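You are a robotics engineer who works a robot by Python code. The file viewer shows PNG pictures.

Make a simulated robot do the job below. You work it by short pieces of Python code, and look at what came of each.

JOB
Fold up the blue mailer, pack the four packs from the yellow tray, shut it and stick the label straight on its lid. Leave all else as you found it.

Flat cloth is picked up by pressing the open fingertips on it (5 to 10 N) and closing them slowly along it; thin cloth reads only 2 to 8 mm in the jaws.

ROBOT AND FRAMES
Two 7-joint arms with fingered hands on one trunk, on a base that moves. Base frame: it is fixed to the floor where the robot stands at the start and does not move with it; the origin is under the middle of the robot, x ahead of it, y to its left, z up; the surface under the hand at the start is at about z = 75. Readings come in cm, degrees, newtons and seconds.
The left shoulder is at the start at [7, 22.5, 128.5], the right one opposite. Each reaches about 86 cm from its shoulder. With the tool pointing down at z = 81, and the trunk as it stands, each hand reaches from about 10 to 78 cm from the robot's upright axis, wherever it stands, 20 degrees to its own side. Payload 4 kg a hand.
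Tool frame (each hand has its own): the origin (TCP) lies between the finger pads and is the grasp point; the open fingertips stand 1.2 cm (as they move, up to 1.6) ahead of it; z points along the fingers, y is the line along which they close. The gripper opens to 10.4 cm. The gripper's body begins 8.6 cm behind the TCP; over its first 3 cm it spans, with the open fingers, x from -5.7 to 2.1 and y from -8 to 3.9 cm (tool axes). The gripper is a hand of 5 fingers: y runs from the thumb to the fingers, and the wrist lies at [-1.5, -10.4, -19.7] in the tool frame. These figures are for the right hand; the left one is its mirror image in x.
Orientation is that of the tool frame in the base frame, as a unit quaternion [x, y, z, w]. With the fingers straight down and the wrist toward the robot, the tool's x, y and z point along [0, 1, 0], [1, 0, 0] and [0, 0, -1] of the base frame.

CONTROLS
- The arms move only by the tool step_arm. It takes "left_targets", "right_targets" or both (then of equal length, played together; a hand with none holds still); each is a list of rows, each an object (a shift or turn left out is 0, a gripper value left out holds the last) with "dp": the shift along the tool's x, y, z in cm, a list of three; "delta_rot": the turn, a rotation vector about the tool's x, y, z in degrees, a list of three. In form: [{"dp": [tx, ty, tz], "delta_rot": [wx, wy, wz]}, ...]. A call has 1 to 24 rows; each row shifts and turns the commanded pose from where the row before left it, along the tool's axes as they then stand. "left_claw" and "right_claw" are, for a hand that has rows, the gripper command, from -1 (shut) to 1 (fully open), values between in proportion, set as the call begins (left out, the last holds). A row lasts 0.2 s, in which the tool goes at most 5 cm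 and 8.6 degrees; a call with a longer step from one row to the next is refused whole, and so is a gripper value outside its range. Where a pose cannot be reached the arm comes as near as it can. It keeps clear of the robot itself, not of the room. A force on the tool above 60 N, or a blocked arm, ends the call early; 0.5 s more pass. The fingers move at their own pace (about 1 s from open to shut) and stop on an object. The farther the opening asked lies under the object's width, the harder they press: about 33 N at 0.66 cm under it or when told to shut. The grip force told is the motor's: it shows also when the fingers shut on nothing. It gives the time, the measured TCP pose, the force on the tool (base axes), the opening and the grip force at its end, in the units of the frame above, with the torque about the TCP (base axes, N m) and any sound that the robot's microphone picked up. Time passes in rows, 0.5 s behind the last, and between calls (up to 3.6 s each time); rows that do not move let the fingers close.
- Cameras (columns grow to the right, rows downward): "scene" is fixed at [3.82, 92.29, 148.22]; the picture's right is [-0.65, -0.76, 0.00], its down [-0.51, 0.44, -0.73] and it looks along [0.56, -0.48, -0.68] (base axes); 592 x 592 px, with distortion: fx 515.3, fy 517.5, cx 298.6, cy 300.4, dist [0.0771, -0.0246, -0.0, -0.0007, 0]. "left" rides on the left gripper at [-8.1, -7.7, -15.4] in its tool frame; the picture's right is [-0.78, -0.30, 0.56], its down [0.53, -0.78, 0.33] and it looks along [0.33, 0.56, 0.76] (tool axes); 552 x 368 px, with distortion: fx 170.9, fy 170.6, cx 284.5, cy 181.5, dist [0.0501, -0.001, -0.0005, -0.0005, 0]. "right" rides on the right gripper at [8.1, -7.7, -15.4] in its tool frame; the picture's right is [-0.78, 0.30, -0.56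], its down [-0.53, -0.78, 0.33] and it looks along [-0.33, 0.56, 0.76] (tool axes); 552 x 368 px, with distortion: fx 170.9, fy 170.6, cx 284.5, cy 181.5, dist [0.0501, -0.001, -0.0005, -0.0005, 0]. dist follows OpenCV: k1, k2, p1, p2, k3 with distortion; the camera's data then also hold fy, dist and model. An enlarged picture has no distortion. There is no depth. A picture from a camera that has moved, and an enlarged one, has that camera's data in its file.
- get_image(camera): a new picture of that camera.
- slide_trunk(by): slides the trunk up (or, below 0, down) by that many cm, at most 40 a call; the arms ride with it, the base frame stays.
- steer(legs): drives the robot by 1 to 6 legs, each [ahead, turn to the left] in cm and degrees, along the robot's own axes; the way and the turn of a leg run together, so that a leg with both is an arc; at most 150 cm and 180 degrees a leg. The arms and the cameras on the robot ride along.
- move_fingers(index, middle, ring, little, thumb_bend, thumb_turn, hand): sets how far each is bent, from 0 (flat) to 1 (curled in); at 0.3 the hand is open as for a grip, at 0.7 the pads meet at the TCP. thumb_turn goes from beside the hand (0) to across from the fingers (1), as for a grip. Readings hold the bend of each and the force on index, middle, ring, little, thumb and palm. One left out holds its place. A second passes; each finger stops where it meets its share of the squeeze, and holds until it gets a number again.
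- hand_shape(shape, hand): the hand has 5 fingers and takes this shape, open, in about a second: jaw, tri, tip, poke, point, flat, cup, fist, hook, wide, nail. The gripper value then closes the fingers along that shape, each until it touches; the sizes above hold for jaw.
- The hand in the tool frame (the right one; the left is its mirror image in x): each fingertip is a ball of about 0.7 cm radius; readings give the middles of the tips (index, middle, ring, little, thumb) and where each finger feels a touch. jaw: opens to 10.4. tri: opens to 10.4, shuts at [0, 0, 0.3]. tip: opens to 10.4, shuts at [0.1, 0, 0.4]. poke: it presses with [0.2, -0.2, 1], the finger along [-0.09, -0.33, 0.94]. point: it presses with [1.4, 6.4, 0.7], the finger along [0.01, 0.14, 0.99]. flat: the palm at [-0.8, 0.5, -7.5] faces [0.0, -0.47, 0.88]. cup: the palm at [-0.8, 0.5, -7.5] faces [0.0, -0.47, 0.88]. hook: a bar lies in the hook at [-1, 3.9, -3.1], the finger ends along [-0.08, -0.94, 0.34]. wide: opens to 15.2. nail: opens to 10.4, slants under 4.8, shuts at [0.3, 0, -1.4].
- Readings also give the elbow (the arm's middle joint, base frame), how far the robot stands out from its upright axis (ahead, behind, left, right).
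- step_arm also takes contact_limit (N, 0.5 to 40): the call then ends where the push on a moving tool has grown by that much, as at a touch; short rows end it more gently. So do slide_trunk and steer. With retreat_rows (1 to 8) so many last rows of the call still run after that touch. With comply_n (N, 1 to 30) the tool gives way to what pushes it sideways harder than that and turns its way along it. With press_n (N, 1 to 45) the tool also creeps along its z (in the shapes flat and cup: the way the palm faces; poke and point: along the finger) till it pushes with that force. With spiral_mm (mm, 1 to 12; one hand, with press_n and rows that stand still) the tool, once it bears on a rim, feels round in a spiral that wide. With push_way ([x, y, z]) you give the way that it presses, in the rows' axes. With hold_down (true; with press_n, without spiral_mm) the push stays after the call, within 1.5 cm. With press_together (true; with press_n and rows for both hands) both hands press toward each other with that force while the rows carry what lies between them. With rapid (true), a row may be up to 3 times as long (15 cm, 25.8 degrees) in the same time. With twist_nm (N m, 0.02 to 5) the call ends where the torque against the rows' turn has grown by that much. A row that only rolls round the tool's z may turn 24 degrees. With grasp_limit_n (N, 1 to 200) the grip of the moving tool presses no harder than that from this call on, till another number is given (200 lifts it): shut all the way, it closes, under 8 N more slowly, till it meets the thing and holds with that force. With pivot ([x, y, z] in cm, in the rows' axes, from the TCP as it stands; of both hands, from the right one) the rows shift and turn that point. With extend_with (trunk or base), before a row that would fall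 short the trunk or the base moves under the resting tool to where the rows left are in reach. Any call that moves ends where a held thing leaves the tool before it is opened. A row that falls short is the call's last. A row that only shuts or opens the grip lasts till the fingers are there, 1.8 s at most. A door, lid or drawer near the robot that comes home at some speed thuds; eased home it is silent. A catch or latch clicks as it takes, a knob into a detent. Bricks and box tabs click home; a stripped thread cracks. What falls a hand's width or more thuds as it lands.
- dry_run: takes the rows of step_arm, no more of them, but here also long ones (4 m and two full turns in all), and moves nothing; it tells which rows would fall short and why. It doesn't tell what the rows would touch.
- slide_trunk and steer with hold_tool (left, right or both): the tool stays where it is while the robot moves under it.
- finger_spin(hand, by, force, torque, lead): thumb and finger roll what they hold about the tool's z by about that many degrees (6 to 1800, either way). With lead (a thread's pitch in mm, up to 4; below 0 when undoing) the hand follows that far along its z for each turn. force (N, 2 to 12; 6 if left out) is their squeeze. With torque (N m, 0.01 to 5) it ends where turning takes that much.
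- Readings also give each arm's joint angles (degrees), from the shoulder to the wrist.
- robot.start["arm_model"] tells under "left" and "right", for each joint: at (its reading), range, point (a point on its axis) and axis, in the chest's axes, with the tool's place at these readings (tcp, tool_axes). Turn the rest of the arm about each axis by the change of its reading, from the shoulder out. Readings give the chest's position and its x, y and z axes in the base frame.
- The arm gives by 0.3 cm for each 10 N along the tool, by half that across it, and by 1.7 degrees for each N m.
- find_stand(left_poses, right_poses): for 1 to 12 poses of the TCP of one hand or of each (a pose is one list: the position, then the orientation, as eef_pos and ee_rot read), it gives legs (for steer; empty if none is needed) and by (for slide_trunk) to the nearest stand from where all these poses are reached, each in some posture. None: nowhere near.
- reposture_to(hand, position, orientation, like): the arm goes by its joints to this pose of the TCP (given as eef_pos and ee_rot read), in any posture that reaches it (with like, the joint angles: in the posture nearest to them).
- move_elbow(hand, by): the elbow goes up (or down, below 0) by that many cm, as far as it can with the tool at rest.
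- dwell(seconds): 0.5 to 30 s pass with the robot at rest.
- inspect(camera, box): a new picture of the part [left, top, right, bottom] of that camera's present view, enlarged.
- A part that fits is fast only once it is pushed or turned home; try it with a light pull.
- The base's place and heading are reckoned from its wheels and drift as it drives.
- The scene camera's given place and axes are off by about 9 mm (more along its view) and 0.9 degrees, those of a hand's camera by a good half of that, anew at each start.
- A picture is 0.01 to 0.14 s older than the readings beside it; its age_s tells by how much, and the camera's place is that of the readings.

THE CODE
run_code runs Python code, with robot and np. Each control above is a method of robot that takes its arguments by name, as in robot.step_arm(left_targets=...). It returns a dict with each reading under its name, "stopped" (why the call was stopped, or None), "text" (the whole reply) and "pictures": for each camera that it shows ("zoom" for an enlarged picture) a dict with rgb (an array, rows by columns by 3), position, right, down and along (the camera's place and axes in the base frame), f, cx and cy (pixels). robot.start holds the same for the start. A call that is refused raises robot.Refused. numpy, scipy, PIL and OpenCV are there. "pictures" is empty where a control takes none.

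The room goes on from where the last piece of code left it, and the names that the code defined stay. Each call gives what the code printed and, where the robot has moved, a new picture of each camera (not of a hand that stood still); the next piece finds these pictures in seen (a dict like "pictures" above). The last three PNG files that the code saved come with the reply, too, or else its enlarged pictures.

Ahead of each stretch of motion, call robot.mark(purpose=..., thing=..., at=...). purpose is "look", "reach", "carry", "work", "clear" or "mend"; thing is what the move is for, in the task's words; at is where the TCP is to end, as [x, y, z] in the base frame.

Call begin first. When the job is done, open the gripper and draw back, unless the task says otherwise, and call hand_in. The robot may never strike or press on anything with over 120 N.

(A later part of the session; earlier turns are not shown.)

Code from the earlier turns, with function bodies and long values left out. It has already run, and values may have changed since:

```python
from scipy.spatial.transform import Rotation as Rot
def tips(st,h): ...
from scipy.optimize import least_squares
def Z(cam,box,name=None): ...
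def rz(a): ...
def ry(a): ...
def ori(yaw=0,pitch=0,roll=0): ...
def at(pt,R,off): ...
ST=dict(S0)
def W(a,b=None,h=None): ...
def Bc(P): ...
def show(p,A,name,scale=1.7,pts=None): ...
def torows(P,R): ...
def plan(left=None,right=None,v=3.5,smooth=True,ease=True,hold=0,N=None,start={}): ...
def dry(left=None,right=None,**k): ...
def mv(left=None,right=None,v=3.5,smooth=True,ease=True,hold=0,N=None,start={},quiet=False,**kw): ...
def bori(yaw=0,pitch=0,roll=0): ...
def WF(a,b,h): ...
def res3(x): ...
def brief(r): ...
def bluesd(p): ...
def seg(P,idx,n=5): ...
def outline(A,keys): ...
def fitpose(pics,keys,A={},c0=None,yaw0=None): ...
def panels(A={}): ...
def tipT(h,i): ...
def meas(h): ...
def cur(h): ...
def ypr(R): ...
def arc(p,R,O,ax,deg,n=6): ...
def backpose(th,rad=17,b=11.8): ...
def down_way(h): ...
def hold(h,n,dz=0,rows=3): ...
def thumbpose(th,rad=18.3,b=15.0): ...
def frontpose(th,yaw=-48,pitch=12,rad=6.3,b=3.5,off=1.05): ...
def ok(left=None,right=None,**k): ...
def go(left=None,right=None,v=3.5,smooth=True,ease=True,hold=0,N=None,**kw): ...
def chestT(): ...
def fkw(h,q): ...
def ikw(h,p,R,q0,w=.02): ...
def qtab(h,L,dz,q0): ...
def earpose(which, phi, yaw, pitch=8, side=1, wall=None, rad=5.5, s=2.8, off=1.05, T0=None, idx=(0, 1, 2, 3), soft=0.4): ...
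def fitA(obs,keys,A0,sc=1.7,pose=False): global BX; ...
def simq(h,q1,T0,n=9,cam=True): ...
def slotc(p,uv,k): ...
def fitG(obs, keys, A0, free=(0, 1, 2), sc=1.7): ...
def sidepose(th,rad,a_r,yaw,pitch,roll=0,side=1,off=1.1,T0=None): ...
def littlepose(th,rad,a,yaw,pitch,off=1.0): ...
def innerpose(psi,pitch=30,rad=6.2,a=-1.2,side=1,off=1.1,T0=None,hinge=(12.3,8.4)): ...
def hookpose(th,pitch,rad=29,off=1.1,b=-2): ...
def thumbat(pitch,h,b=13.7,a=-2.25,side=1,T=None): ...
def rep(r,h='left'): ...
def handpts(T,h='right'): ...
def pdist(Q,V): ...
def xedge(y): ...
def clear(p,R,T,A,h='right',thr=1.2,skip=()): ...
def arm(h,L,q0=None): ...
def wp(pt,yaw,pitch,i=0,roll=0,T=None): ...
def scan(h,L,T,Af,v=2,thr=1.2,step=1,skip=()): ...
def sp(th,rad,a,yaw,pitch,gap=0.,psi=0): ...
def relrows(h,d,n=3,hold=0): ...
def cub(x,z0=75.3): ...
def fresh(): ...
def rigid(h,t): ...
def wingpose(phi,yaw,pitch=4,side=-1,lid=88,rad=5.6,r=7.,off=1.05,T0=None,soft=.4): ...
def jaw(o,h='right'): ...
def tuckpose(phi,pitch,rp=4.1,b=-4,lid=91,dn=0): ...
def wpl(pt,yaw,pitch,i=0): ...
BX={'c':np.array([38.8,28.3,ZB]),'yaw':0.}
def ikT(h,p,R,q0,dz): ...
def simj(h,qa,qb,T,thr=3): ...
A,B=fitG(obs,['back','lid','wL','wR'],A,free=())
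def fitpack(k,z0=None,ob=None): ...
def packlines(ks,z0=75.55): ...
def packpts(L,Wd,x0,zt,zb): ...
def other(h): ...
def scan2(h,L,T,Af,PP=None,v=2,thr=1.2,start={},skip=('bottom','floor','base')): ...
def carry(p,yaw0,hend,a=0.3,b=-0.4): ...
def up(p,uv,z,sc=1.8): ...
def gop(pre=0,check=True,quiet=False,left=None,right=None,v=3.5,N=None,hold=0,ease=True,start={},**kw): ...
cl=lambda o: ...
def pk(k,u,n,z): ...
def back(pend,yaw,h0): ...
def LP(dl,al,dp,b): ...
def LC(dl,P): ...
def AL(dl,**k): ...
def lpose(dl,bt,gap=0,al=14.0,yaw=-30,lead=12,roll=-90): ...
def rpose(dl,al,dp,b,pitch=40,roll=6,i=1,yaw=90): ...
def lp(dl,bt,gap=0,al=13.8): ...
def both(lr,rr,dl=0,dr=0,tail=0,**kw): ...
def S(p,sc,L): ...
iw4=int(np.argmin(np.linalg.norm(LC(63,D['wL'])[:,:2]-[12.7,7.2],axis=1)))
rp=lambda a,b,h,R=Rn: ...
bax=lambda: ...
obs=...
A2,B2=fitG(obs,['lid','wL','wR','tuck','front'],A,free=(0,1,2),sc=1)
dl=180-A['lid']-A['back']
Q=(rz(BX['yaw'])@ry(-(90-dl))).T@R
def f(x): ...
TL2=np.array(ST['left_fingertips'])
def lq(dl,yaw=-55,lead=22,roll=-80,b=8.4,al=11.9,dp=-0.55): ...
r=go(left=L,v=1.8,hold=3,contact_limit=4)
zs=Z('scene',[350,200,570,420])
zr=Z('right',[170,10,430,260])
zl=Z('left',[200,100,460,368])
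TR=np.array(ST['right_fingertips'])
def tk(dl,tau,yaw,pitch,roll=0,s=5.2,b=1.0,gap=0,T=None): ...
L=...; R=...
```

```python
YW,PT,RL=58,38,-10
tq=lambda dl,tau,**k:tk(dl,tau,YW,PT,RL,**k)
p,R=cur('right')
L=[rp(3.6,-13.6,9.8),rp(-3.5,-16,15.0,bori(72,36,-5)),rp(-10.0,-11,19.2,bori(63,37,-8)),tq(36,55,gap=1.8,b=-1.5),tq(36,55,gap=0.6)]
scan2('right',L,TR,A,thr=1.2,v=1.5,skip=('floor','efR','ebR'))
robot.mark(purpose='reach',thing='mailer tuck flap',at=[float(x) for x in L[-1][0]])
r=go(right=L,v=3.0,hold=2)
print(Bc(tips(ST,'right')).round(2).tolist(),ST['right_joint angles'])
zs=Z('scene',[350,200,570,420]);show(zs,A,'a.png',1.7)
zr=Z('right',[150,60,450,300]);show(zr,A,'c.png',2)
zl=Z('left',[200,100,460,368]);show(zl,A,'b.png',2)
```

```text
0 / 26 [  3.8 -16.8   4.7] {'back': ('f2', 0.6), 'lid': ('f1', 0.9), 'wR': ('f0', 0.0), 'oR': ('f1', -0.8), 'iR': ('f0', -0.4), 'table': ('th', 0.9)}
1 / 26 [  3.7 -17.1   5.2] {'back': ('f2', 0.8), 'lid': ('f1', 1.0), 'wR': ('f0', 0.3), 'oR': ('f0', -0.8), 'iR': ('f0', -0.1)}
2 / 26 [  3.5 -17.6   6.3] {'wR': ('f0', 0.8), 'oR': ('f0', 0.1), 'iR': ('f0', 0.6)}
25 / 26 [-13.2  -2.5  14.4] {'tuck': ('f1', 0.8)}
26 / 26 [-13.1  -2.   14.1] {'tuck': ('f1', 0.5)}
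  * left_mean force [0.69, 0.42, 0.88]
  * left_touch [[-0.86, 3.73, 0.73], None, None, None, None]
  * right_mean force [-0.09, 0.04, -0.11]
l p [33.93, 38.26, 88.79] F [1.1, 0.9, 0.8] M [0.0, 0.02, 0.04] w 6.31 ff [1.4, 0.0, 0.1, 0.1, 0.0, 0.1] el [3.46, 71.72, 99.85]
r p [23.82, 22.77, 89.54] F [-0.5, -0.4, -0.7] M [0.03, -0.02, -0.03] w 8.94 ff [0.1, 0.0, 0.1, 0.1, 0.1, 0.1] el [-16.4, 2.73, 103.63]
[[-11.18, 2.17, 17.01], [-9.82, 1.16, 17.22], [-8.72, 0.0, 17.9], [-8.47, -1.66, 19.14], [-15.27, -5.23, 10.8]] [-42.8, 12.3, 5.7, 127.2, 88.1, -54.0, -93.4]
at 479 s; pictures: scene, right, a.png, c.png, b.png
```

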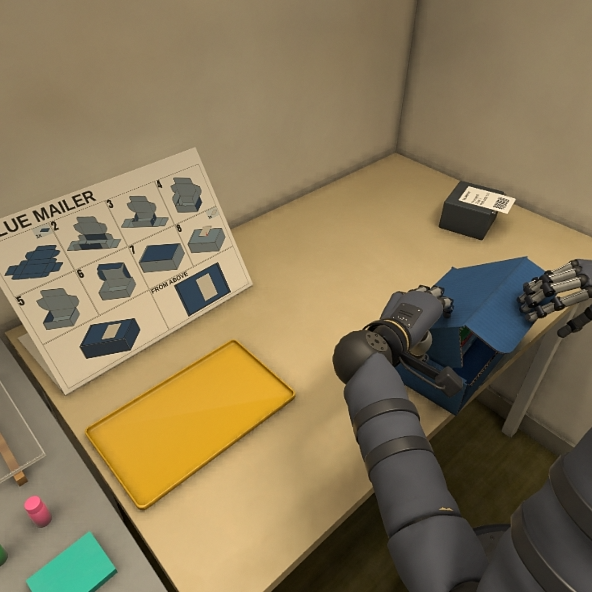

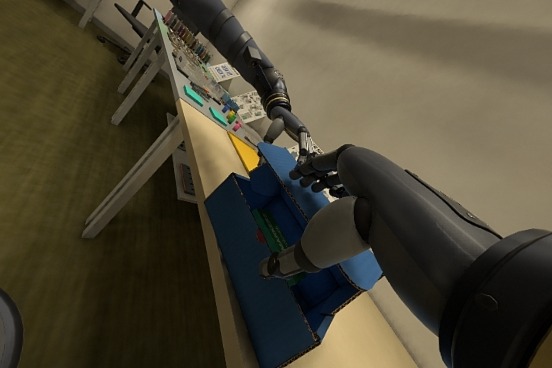

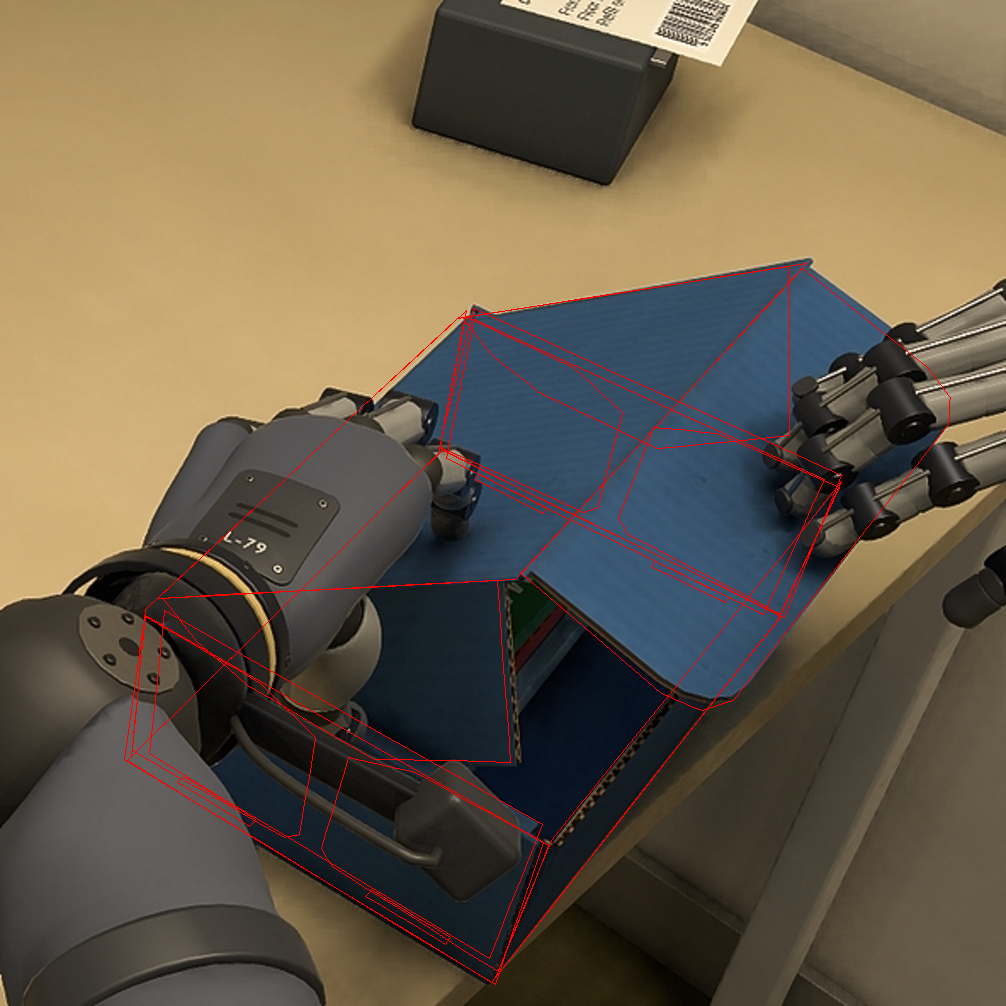

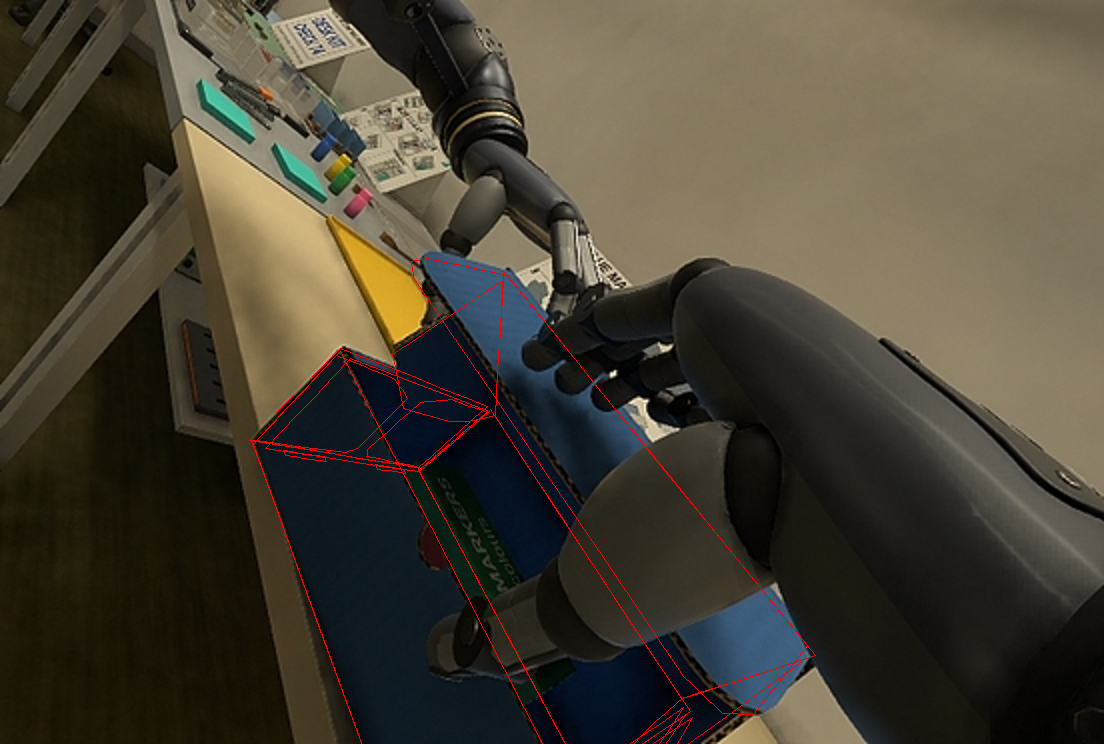

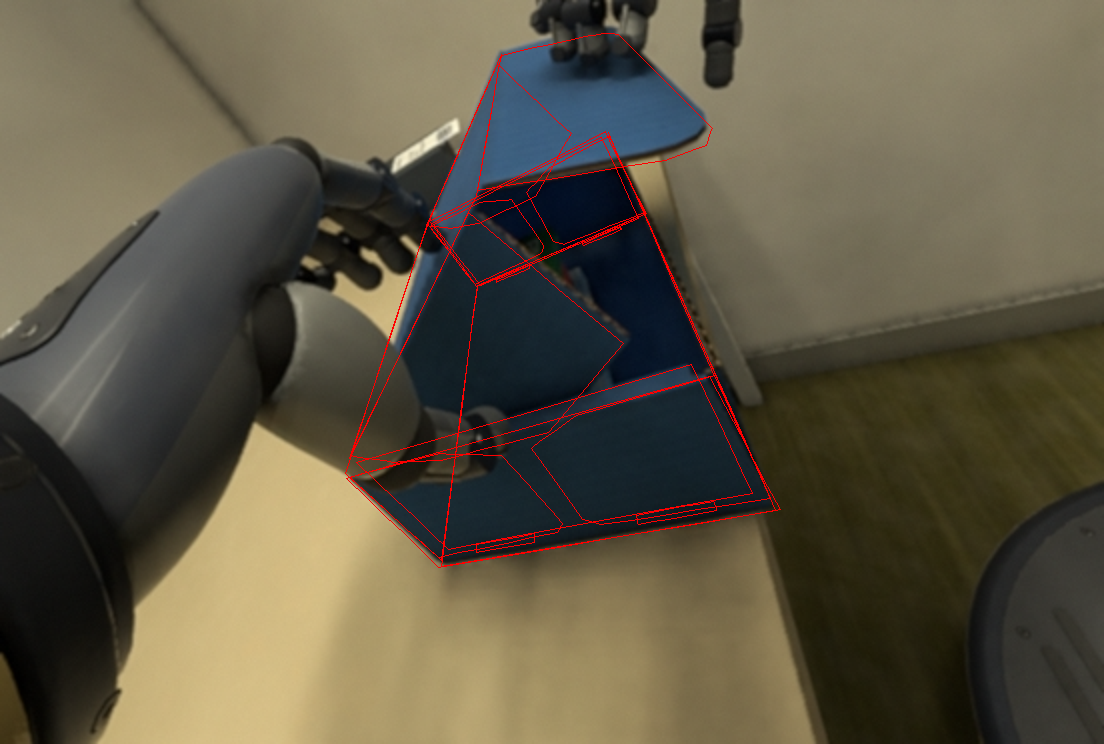

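```python
TL2=np.array(ST['left_fingertips'])
seq=[(36,56),(35.5,66),(34.5,76),(33.5,86),(32.3,96),(31,106)]
LR=[tq(d,t) for d,t in seq];LL=[lq(d) for d in(34,31)]
rr=plan(right=LR,N=11)[0]['right_targets'];lr=plan(left=LL,N=8,start={'left':meas('left')})[0]['left_targets']
robot.mark(purpose='work',thing='mailer tuck flap',at=[float(x) for x in LR[-1][0]])
r=both(lr,rr,dl=3,tail=3,contact_limit=7)
print(r['stopped'],Bc(tips(ST,'right')).round(2).tolist(),LC(31,Bc(tips(ST,'left'))).round(2).tolist())
A.update(AL(31,tuck=106))
zs=Z('scene',[350,200,570,420]);show(zs,A,'a.png',1.7)
zr=Z('right',[150,60,450,300]);show(zr,A,'c.png',2)
zl=Z('left',[240,90,440,290]);show(zl,A,'b.png',2)
```

```text
* left_mean force [0.35, 0.02, 0.39]
  * left_touch [[-0.88, 3.58, 1.01], None, None, None, None]
  * right_mean force [-1.41, -0.9, 1.2]
  * right_touch [None, None, [-3.17, 5.49, 0.88], None, None]
l p [33.17, 38.35, 88.36] F [0.8, -0.1, 1.1] M [0.02, 0.03, 0.02] w 6.39 ff [0.9, 0.1, 0.0, 0.1, 0.0, 0.0] el [2.36, 71.7, 99.91]
r p [24.63, 24.47, 82.58] F [-2.8, -1.2, 1.2] M [0.06, -0.13, 0.0] w 8.98 ff [0.0, 0.0, 2.4, 0.1, 0.0, 0.0] el [-14.0, 3.47, 101.69]
None [[-10.19, 3.74, 10.07], [-8.83, 2.74, 10.31], [-7.76, 1.57, 10.83], [-7.48, -0.06, 12.25], [-14.11, -3.7, 3.81]] [[12.24, -0.51, 8.53], [10.75, -1.56, 8.85], [9.4, -2.56, 9.13], [8.75, -4.37, 9.71], [9.97, 3.18, 15.23]]
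at 484 s; pictures: scene, right, left, a.png, c.png, b.png
```

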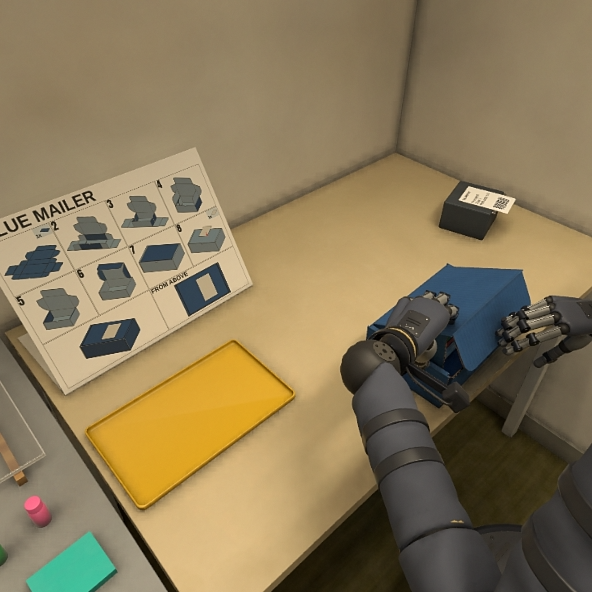

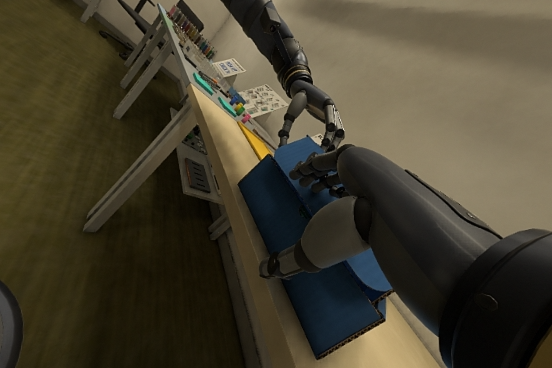

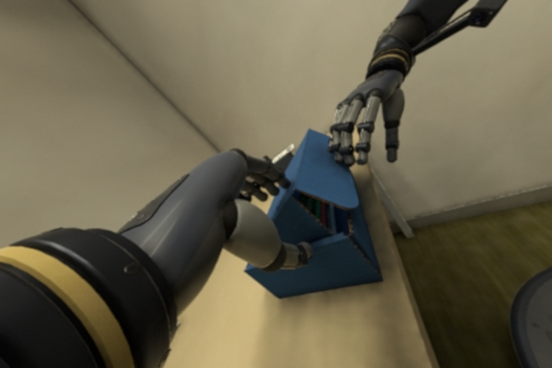

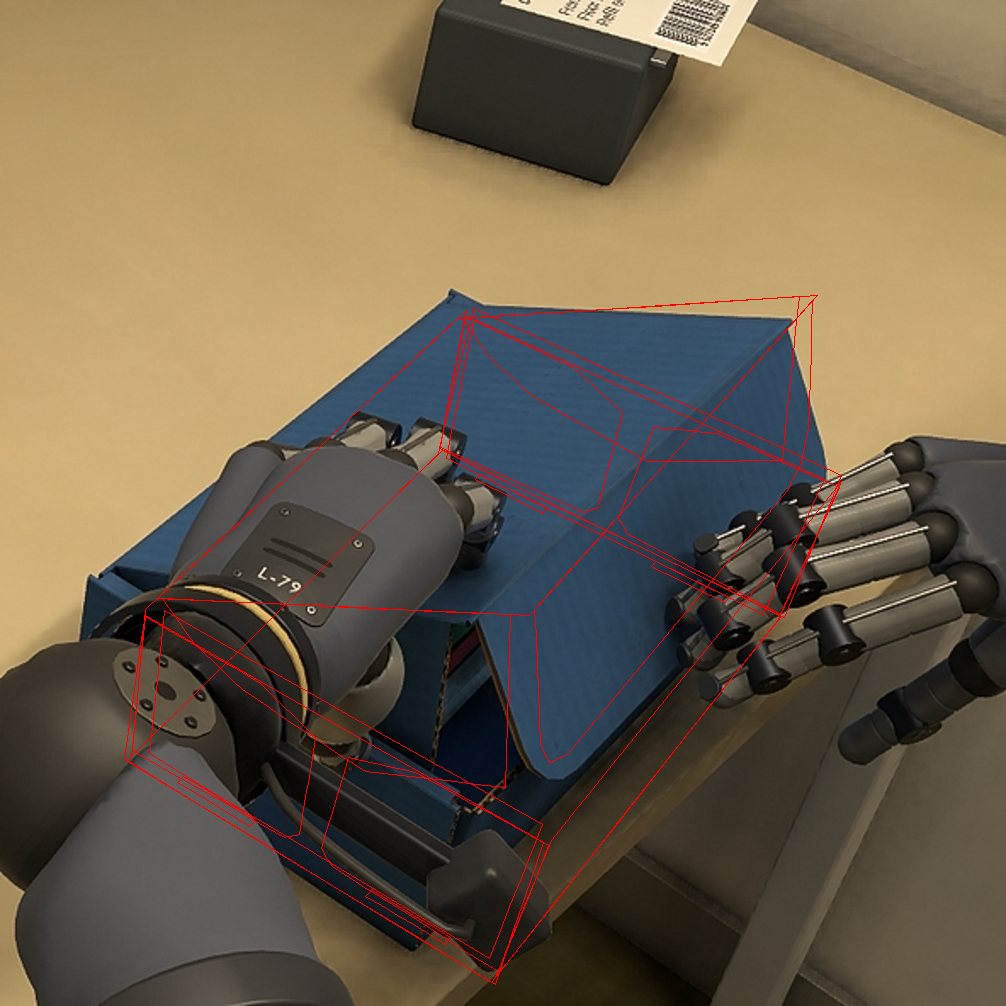

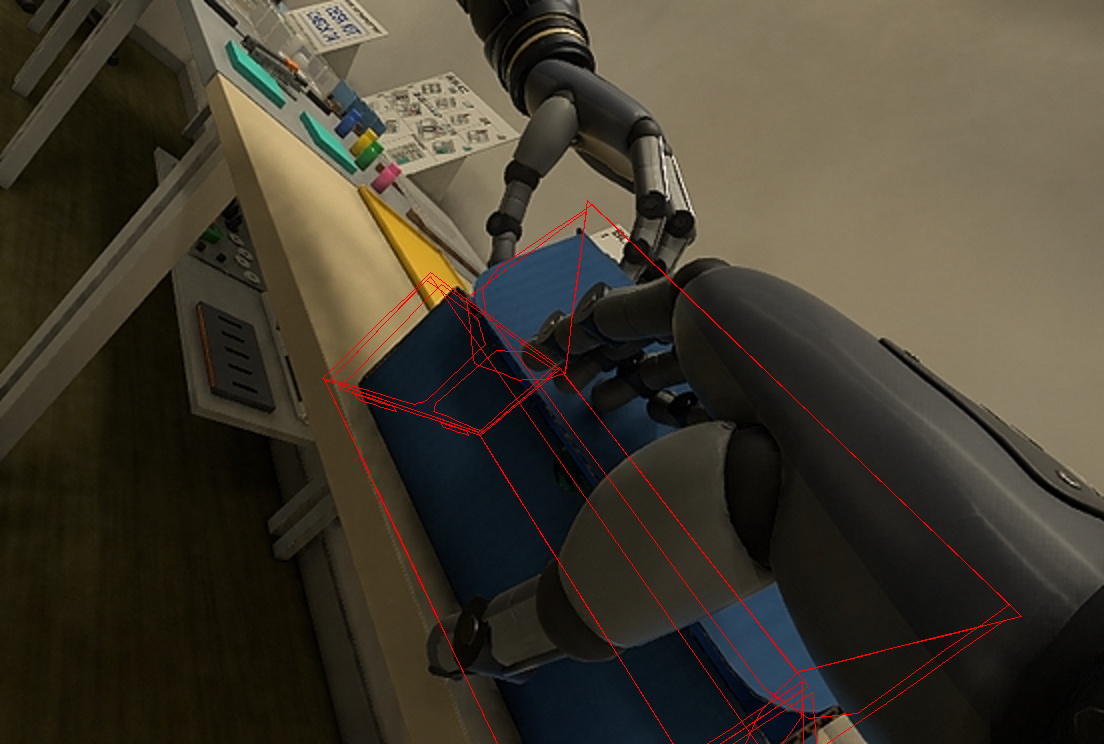

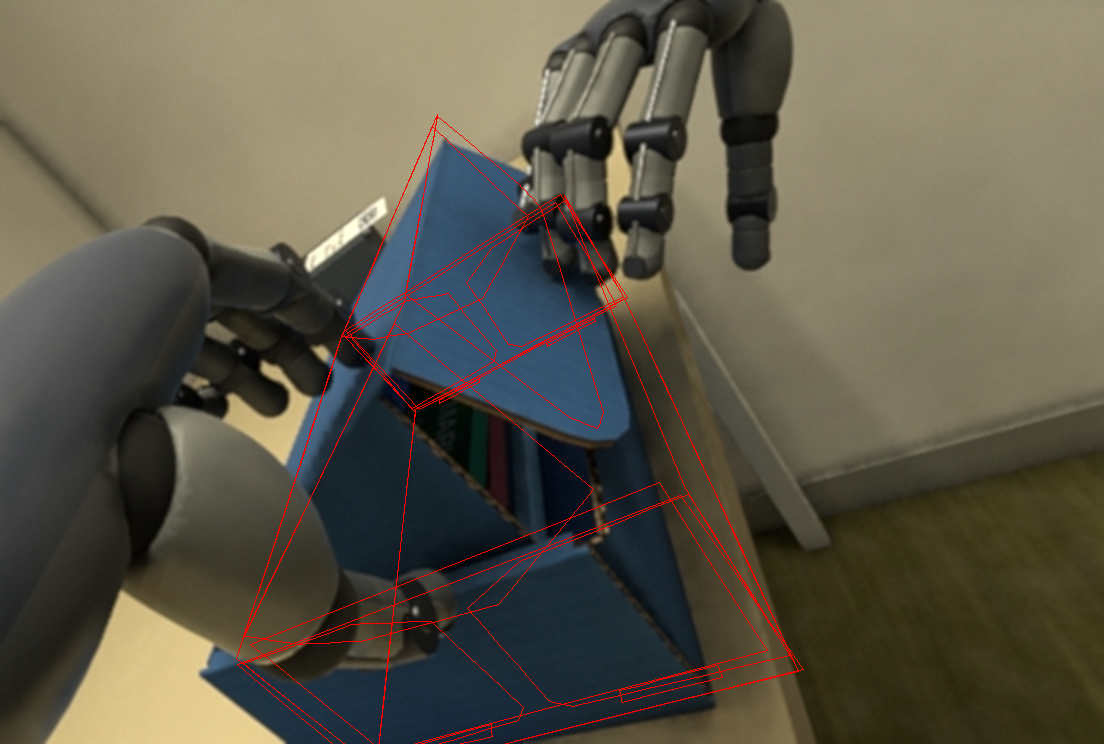

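```python
obs=S(zs,1.7,[((472,810),'front',2),((790,320),'lid',3),((477,612),'lid',2),((453,294),'back',3),((94,579),'back',2),((545,776),'tuck',3)])
obs+=S(zl,2,[((600,535),'front',2),((445,143),'lid',3),((388,371),'lid',2),((617,441),'tuck',3),((712,702),'oL',0),((205,673),'oL',2)])
obs+=S(zr,2,[((458,290),'front',2),((361,385),'front',1),((580,232),'lid',2)])
A2,B2=fitG(obs,['lid','tuck','front','back'],{**A,'tuck':88},free=(0,1,2),sc=1)
A.update(A2);BX.update(B2);dl=180-A['lid']-A['back'];print(dl)
HG=panels(A)['lid'][:2].mean(0);print(HG,panels(A)['tuck'][4],panels(A)['front'][2])
print('left',LC(dl,Bc(tips(ST,'left'))).round(2).tolist());print('right',Bc(tips(ST,'right')).round(2).tolist())
p,R=meas('left');Q=(rz(BX['yaw'])@ry(-(90-dl))).T@R
print('lead,yaw,roll',least_squares(f,[20,-50,-78]).x)
show(zs,A,'a.png',1.7);show(zl,A,'b.png',2)
```

```text
{'lid': 64.1, 'tuck': 84.5, 'front': 87.4, 'back': 89.8} {'c': array([38.53, 26.92, 75.3 ]), 'yaw': np.float64(6.355444419467506)} roll,pitch,z [0. 0. 0.] res [ 3.4 -1.3  1.3 -1.2 -2.5  5.1 -2.3  0.6  4.9 -2.9  1.4  3.  -2.7 -1.5 -1.6 -2.  -4.3 -0.5 -1.   1.4  2.7  0.5 -5.6 -0.7 -1.2  1.1 -1.   2.8 -0.7 -1.1]
26.140937932550713
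[8.14 0.   8.15] [-10.17   9.14   8.7 ] [-8.46 12.23  8.09]
left [[14.09, -0.59, 8.38], [12.53, -1.49, 8.78], [11.12, -2.37, 9.15], [10.34, -4.11, 9.8], [12.45, 3.43, 15.07]]
right [[-12.4, 3.16, 10.07], [-10.99, 2.24, 10.31], [-9.87, 1.12, 10.83], [-9.5, -0.49, 12.25], [-15.94, -4.47, 3.81]]
lead,yaw,roll [ 13.48 -54.52 -75.59]
at 484 s; pictures: a.png, b.png
```

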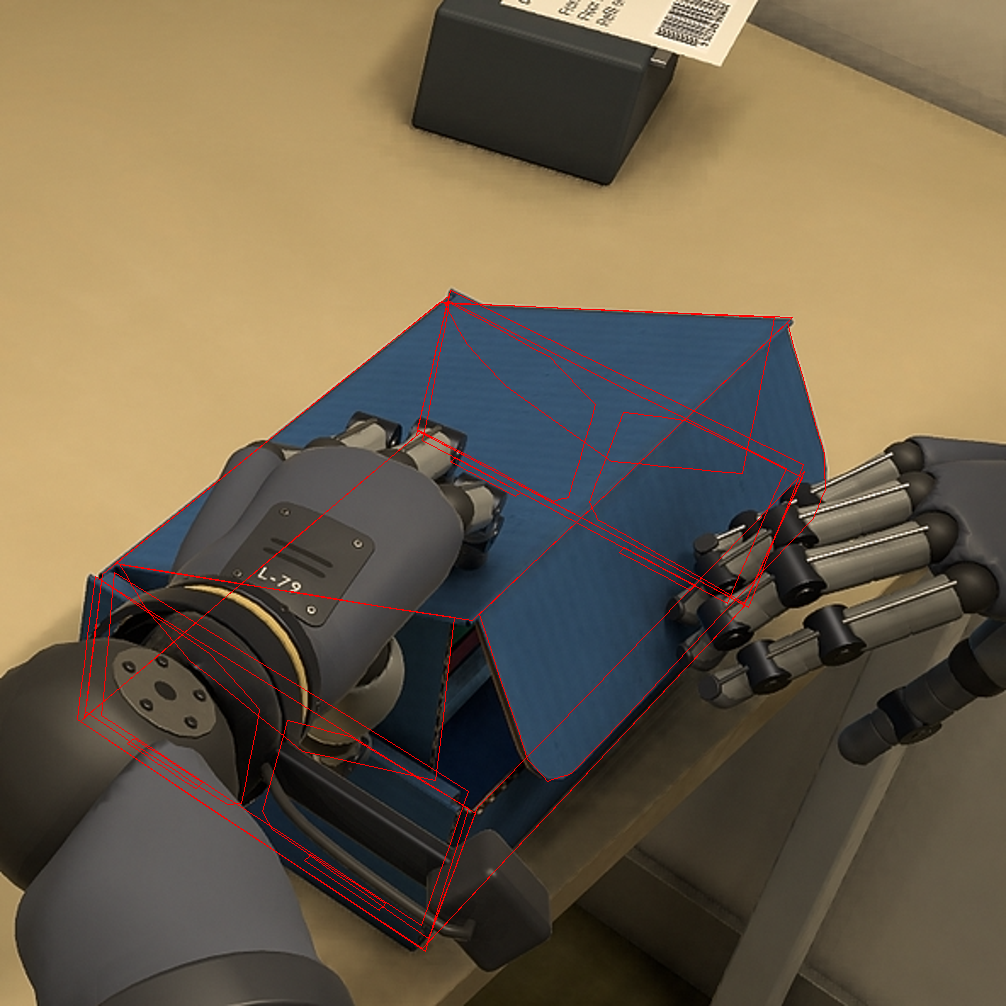

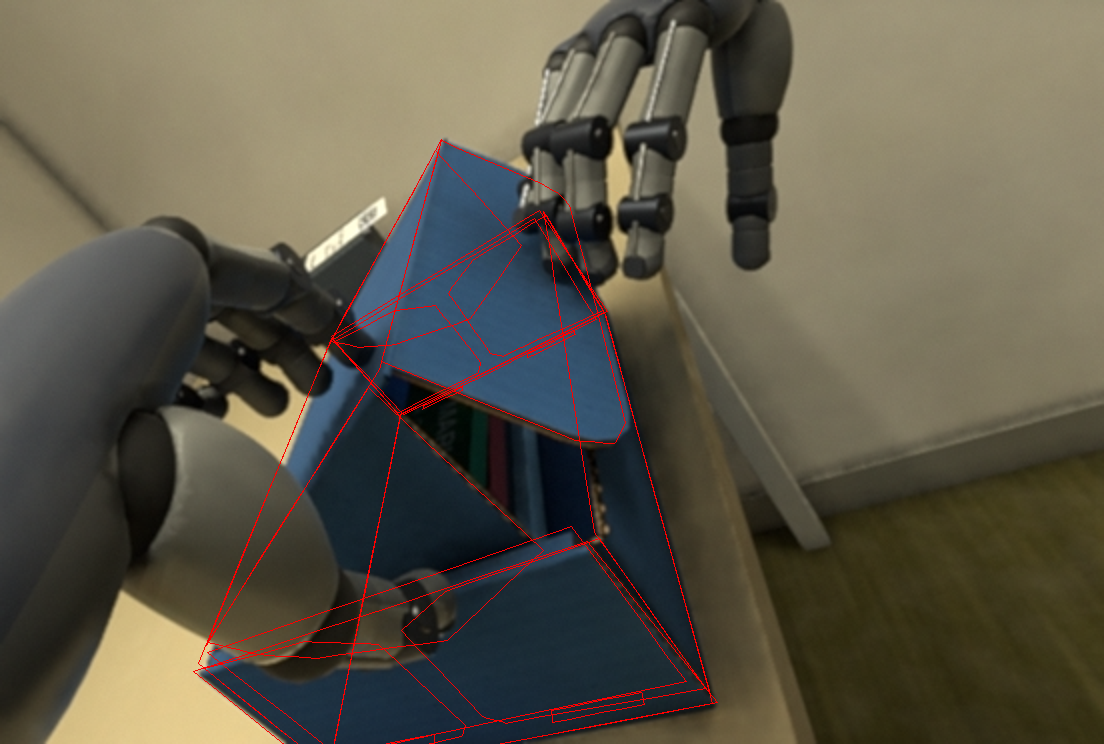

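```python
TL2=np.array(ST['left_fingertips'])
lz=lambda d,al,**k:lq(d,-54.5,13.5,-76,8.4,al,k.get('dp',-0.6))
LL=[lz(28,12),lz(30.5,8.5),lz(32,5.6)]
for (p,R),d in zip(LL,(28,30.5,32)): print(clear(p,R,TL2,AL(d,tuck=85),'left',1.0,skip=('lid',)))
LR=[tq(28,83,b=1.3),tq(32,84,b=1.6),tq(32,92,b=1.8),tq(31.7,100,b=2),tq(31.5,107,b=2)]
lr=plan(left=LL,N=6,start={'left':meas('left')})[0]['left_targets']
r1=plan(right=LR[:2],N=6)[0]['right_targets'];r2=plan(right=LR[2:],N=7,start={'right':LR[1]})[0]['right_targets']
robot.mark(purpose='mend',thing='mailer tuck flap',at=[float(x) for x in LR[-1][0]])
r=both(lr,r1+r2,tail=3,contact_limit=9)
print(r['stopped'],Bc(tips(ST,'right')).round(2).tolist(),LC(31.5,Bc(tips(ST,'left'))).round(2).tolist())
A.update(AL(31.5,tuck=107))
zs=Z('scene',[350,200,570,420]);show(zs,A,'a.png',1.7)
zr=Z('right',[150,100,450,368]);show(zr,A,'c.png',2)
zl=Z('left',[240,90,440,290]);show(zl,A,'b.png',2)
```

```text
{}
{}
{}
  * left_mean force [1.07, 0.34, 0.72]
  * left_touch [[-0.76, 3.61, 1.01], None, None, None, None]
  * right_mean force [-2.29, -0.85, 1.68]
  * right_touch [None, None, [-3.08, 5.54, 0.7], None, None]
l p [40.94, 39.22, 85.05] F [0.5, 1.2, 0.7] M [-0.05, 0.0, 0.01] w 6.35 ff [1.1, 0.0, 0.0, 0.0, 0.0, 0.1] el [9.43, 68.51, 99.39]
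r p [26.25, 26.52, 82.65] F [-3.3, -0.3, 0.8] M [0.08, -0.16, 0.03] w 8.98 ff [0.0, 0.0, 2.7, 0.1, 0.1, 0.1] el [-13.13, 3.46, 101.52]
None [[-10.35, 4.89, 10.18], [-8.99, 3.9, 10.41], [-7.93, 2.72, 10.92], [-7.64, 1.07, 12.32], [-14.3, -2.47, 3.84]] [[5.49, -0.74, 8.43], [3.99, -1.52, 8.78], [2.57, -2.39, 9.13], [1.78, -4.12, 9.78], [3.9, 3.39, 15.07]]
at 489 s; pictures: scene, right, left, a.png, c.png, b.png
```

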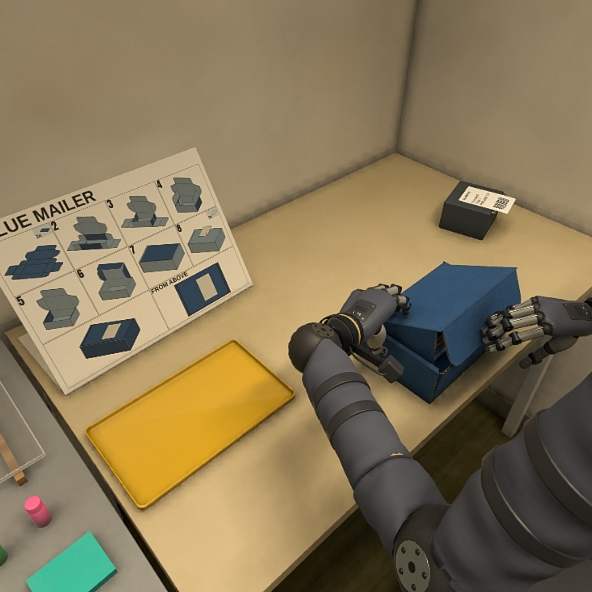

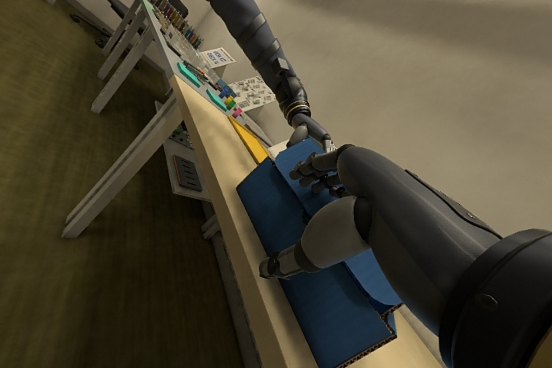

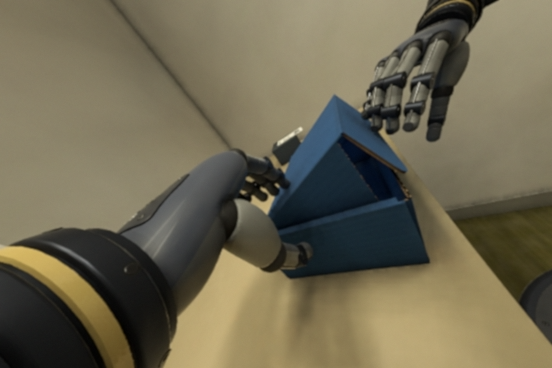

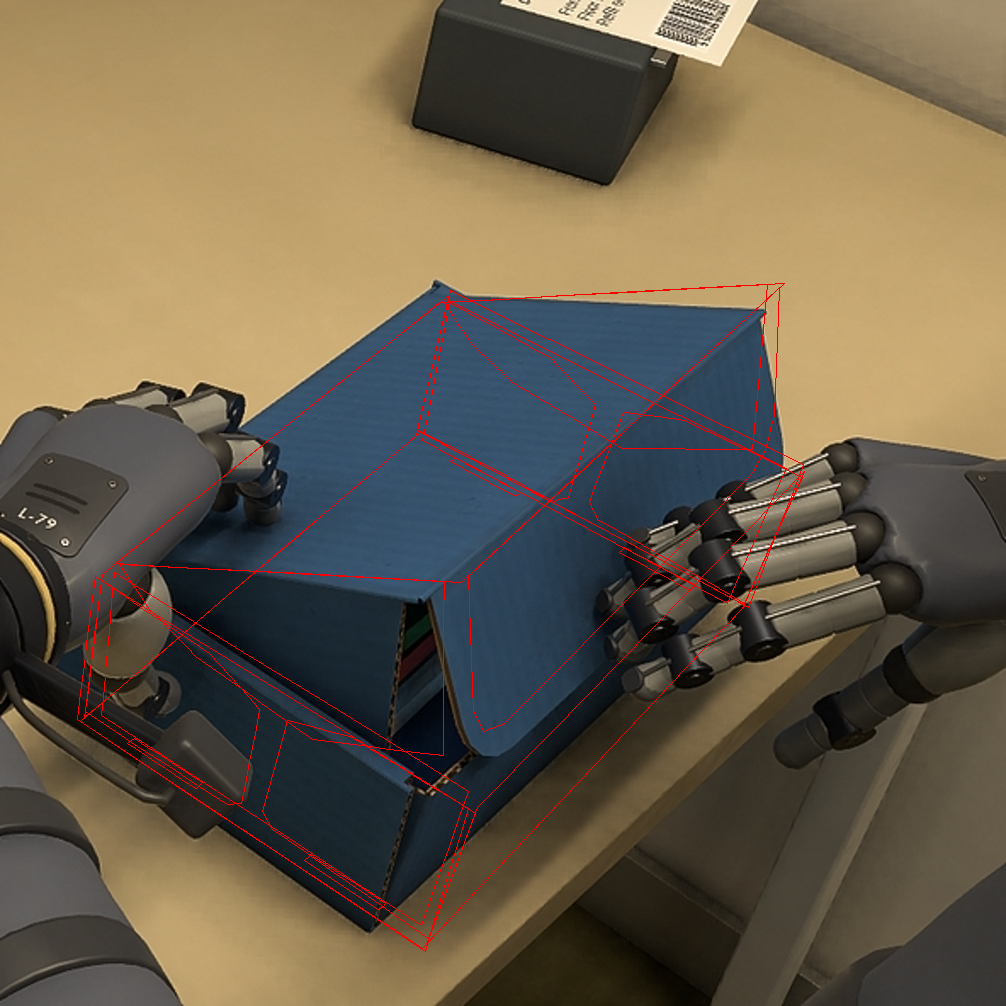

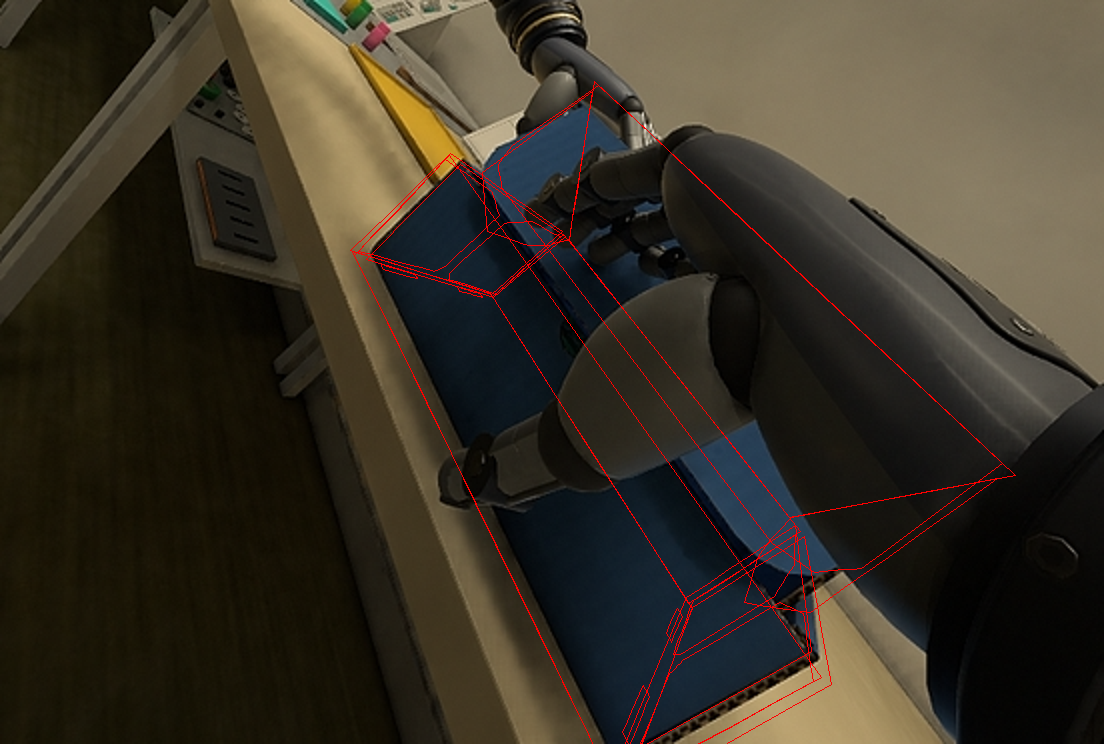

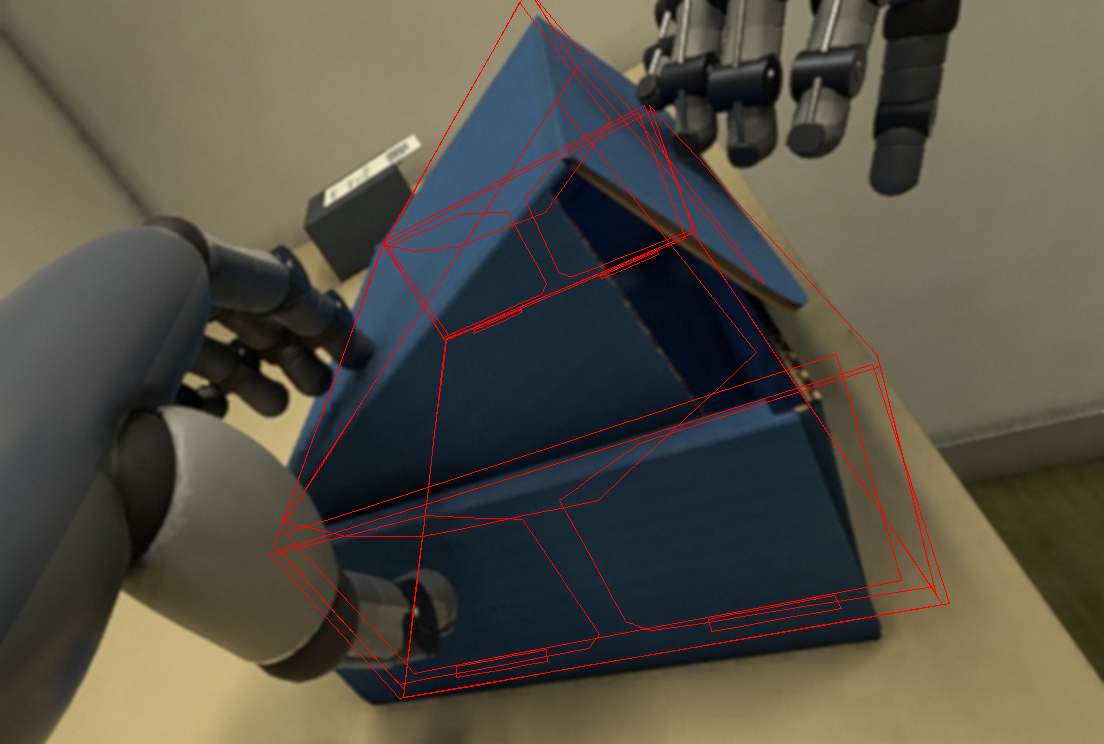

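```python
obs=S(zs,1.7,[((428,793),'front',2),((765,313),'lid',3),((422,597),'lid',2),((438,284),'back',3),((490,754),'tuck',3),((372,929),'oL',0)])
obs+=S(zl,2,[((812,400),'front',2),((540,18),'lid',3),((567,157),'lid',2),((803,304),'tuck',3),((878,633),'oL',0),((372,698),'oL',3)])
obs+=S(zr,2,[((462,161),'front',2),((370,256),'front',1),((815,655),'front',3)])
A2,B2=fitG(obs,['lid','tuck','front','back'],{**A,'tuck':90},free=(0,1,2),sc=1)
A.update(A2);BX.update(B2);dl=180-A['lid']-A['back'];print(dl)
HG=panels(A)['lid'][:2].mean(0);print(HG,panels(A)['tuck'][4],panels(A)['front'][2])
print('left',LC(dl,Bc(tips(ST,'left'))).round(2).tolist(),Bc(tips(ST,'left')).round(2).tolist());print('right',Bc(tips(ST,'right')).round(2).tolist())
p,R=meas('left');Q=(rz(BX['yaw'])@ry(-(90-dl))).T@R
print('lead,yaw,roll',least_squares(f,[20,-50,-78]).x)
show(zs,A,'a.png',1.7);show(zl,A,'b.png',2)
```

```text
{'lid': 64.1, 'tuck': 88.3, 'front': 85.7, 'back': 89.7} {'c': array([39.76, 27.15, 75.3 ]), 'yaw': np.float64(4.041398549203409)} roll,pitch,z [0. 0. 0.] res [ 3.3 -0.6  2.1 -0.3  0.6  1.7 -0.5  0.9 -2.1  3.9  4.1  1.  -2.1 -3.8 -1.1 -1.6 -4.7 -1.2  2.   1.3 -0.  -1.  -5.5  0.4 -0.5  0.3  1.5  0.2 -3.4 -1.5]
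26.225846684320544
[8.14 0.   8.15] [-9.73  9.14  8.48] [-8.71 12.23  8.08]
left [[6.83, -0.54, 8.43], [5.28, -1.17, 8.85], [3.79, -1.9, 9.27], [2.87, -3.54, 9.98], [5.86, 3.84, 15.04]] [[2.26, 8.43, 11.65], [3.93, 8.85, 11.53], [5.58, 9.27, 11.53], [7.13, 9.98, 12.59], [1.19, 15.04, 7.3]]
right [[-11.78, 4.33, 10.18], [-10.38, 3.39, 10.41], [-9.28, 2.25, 10.92], [-8.92, 0.62, 12.32], [-15.43, -3.19, 3.84]]
lead,yaw,roll [  5.41 -53.75 -72.72]
at 489 s; pictures: a.png, b.png
```

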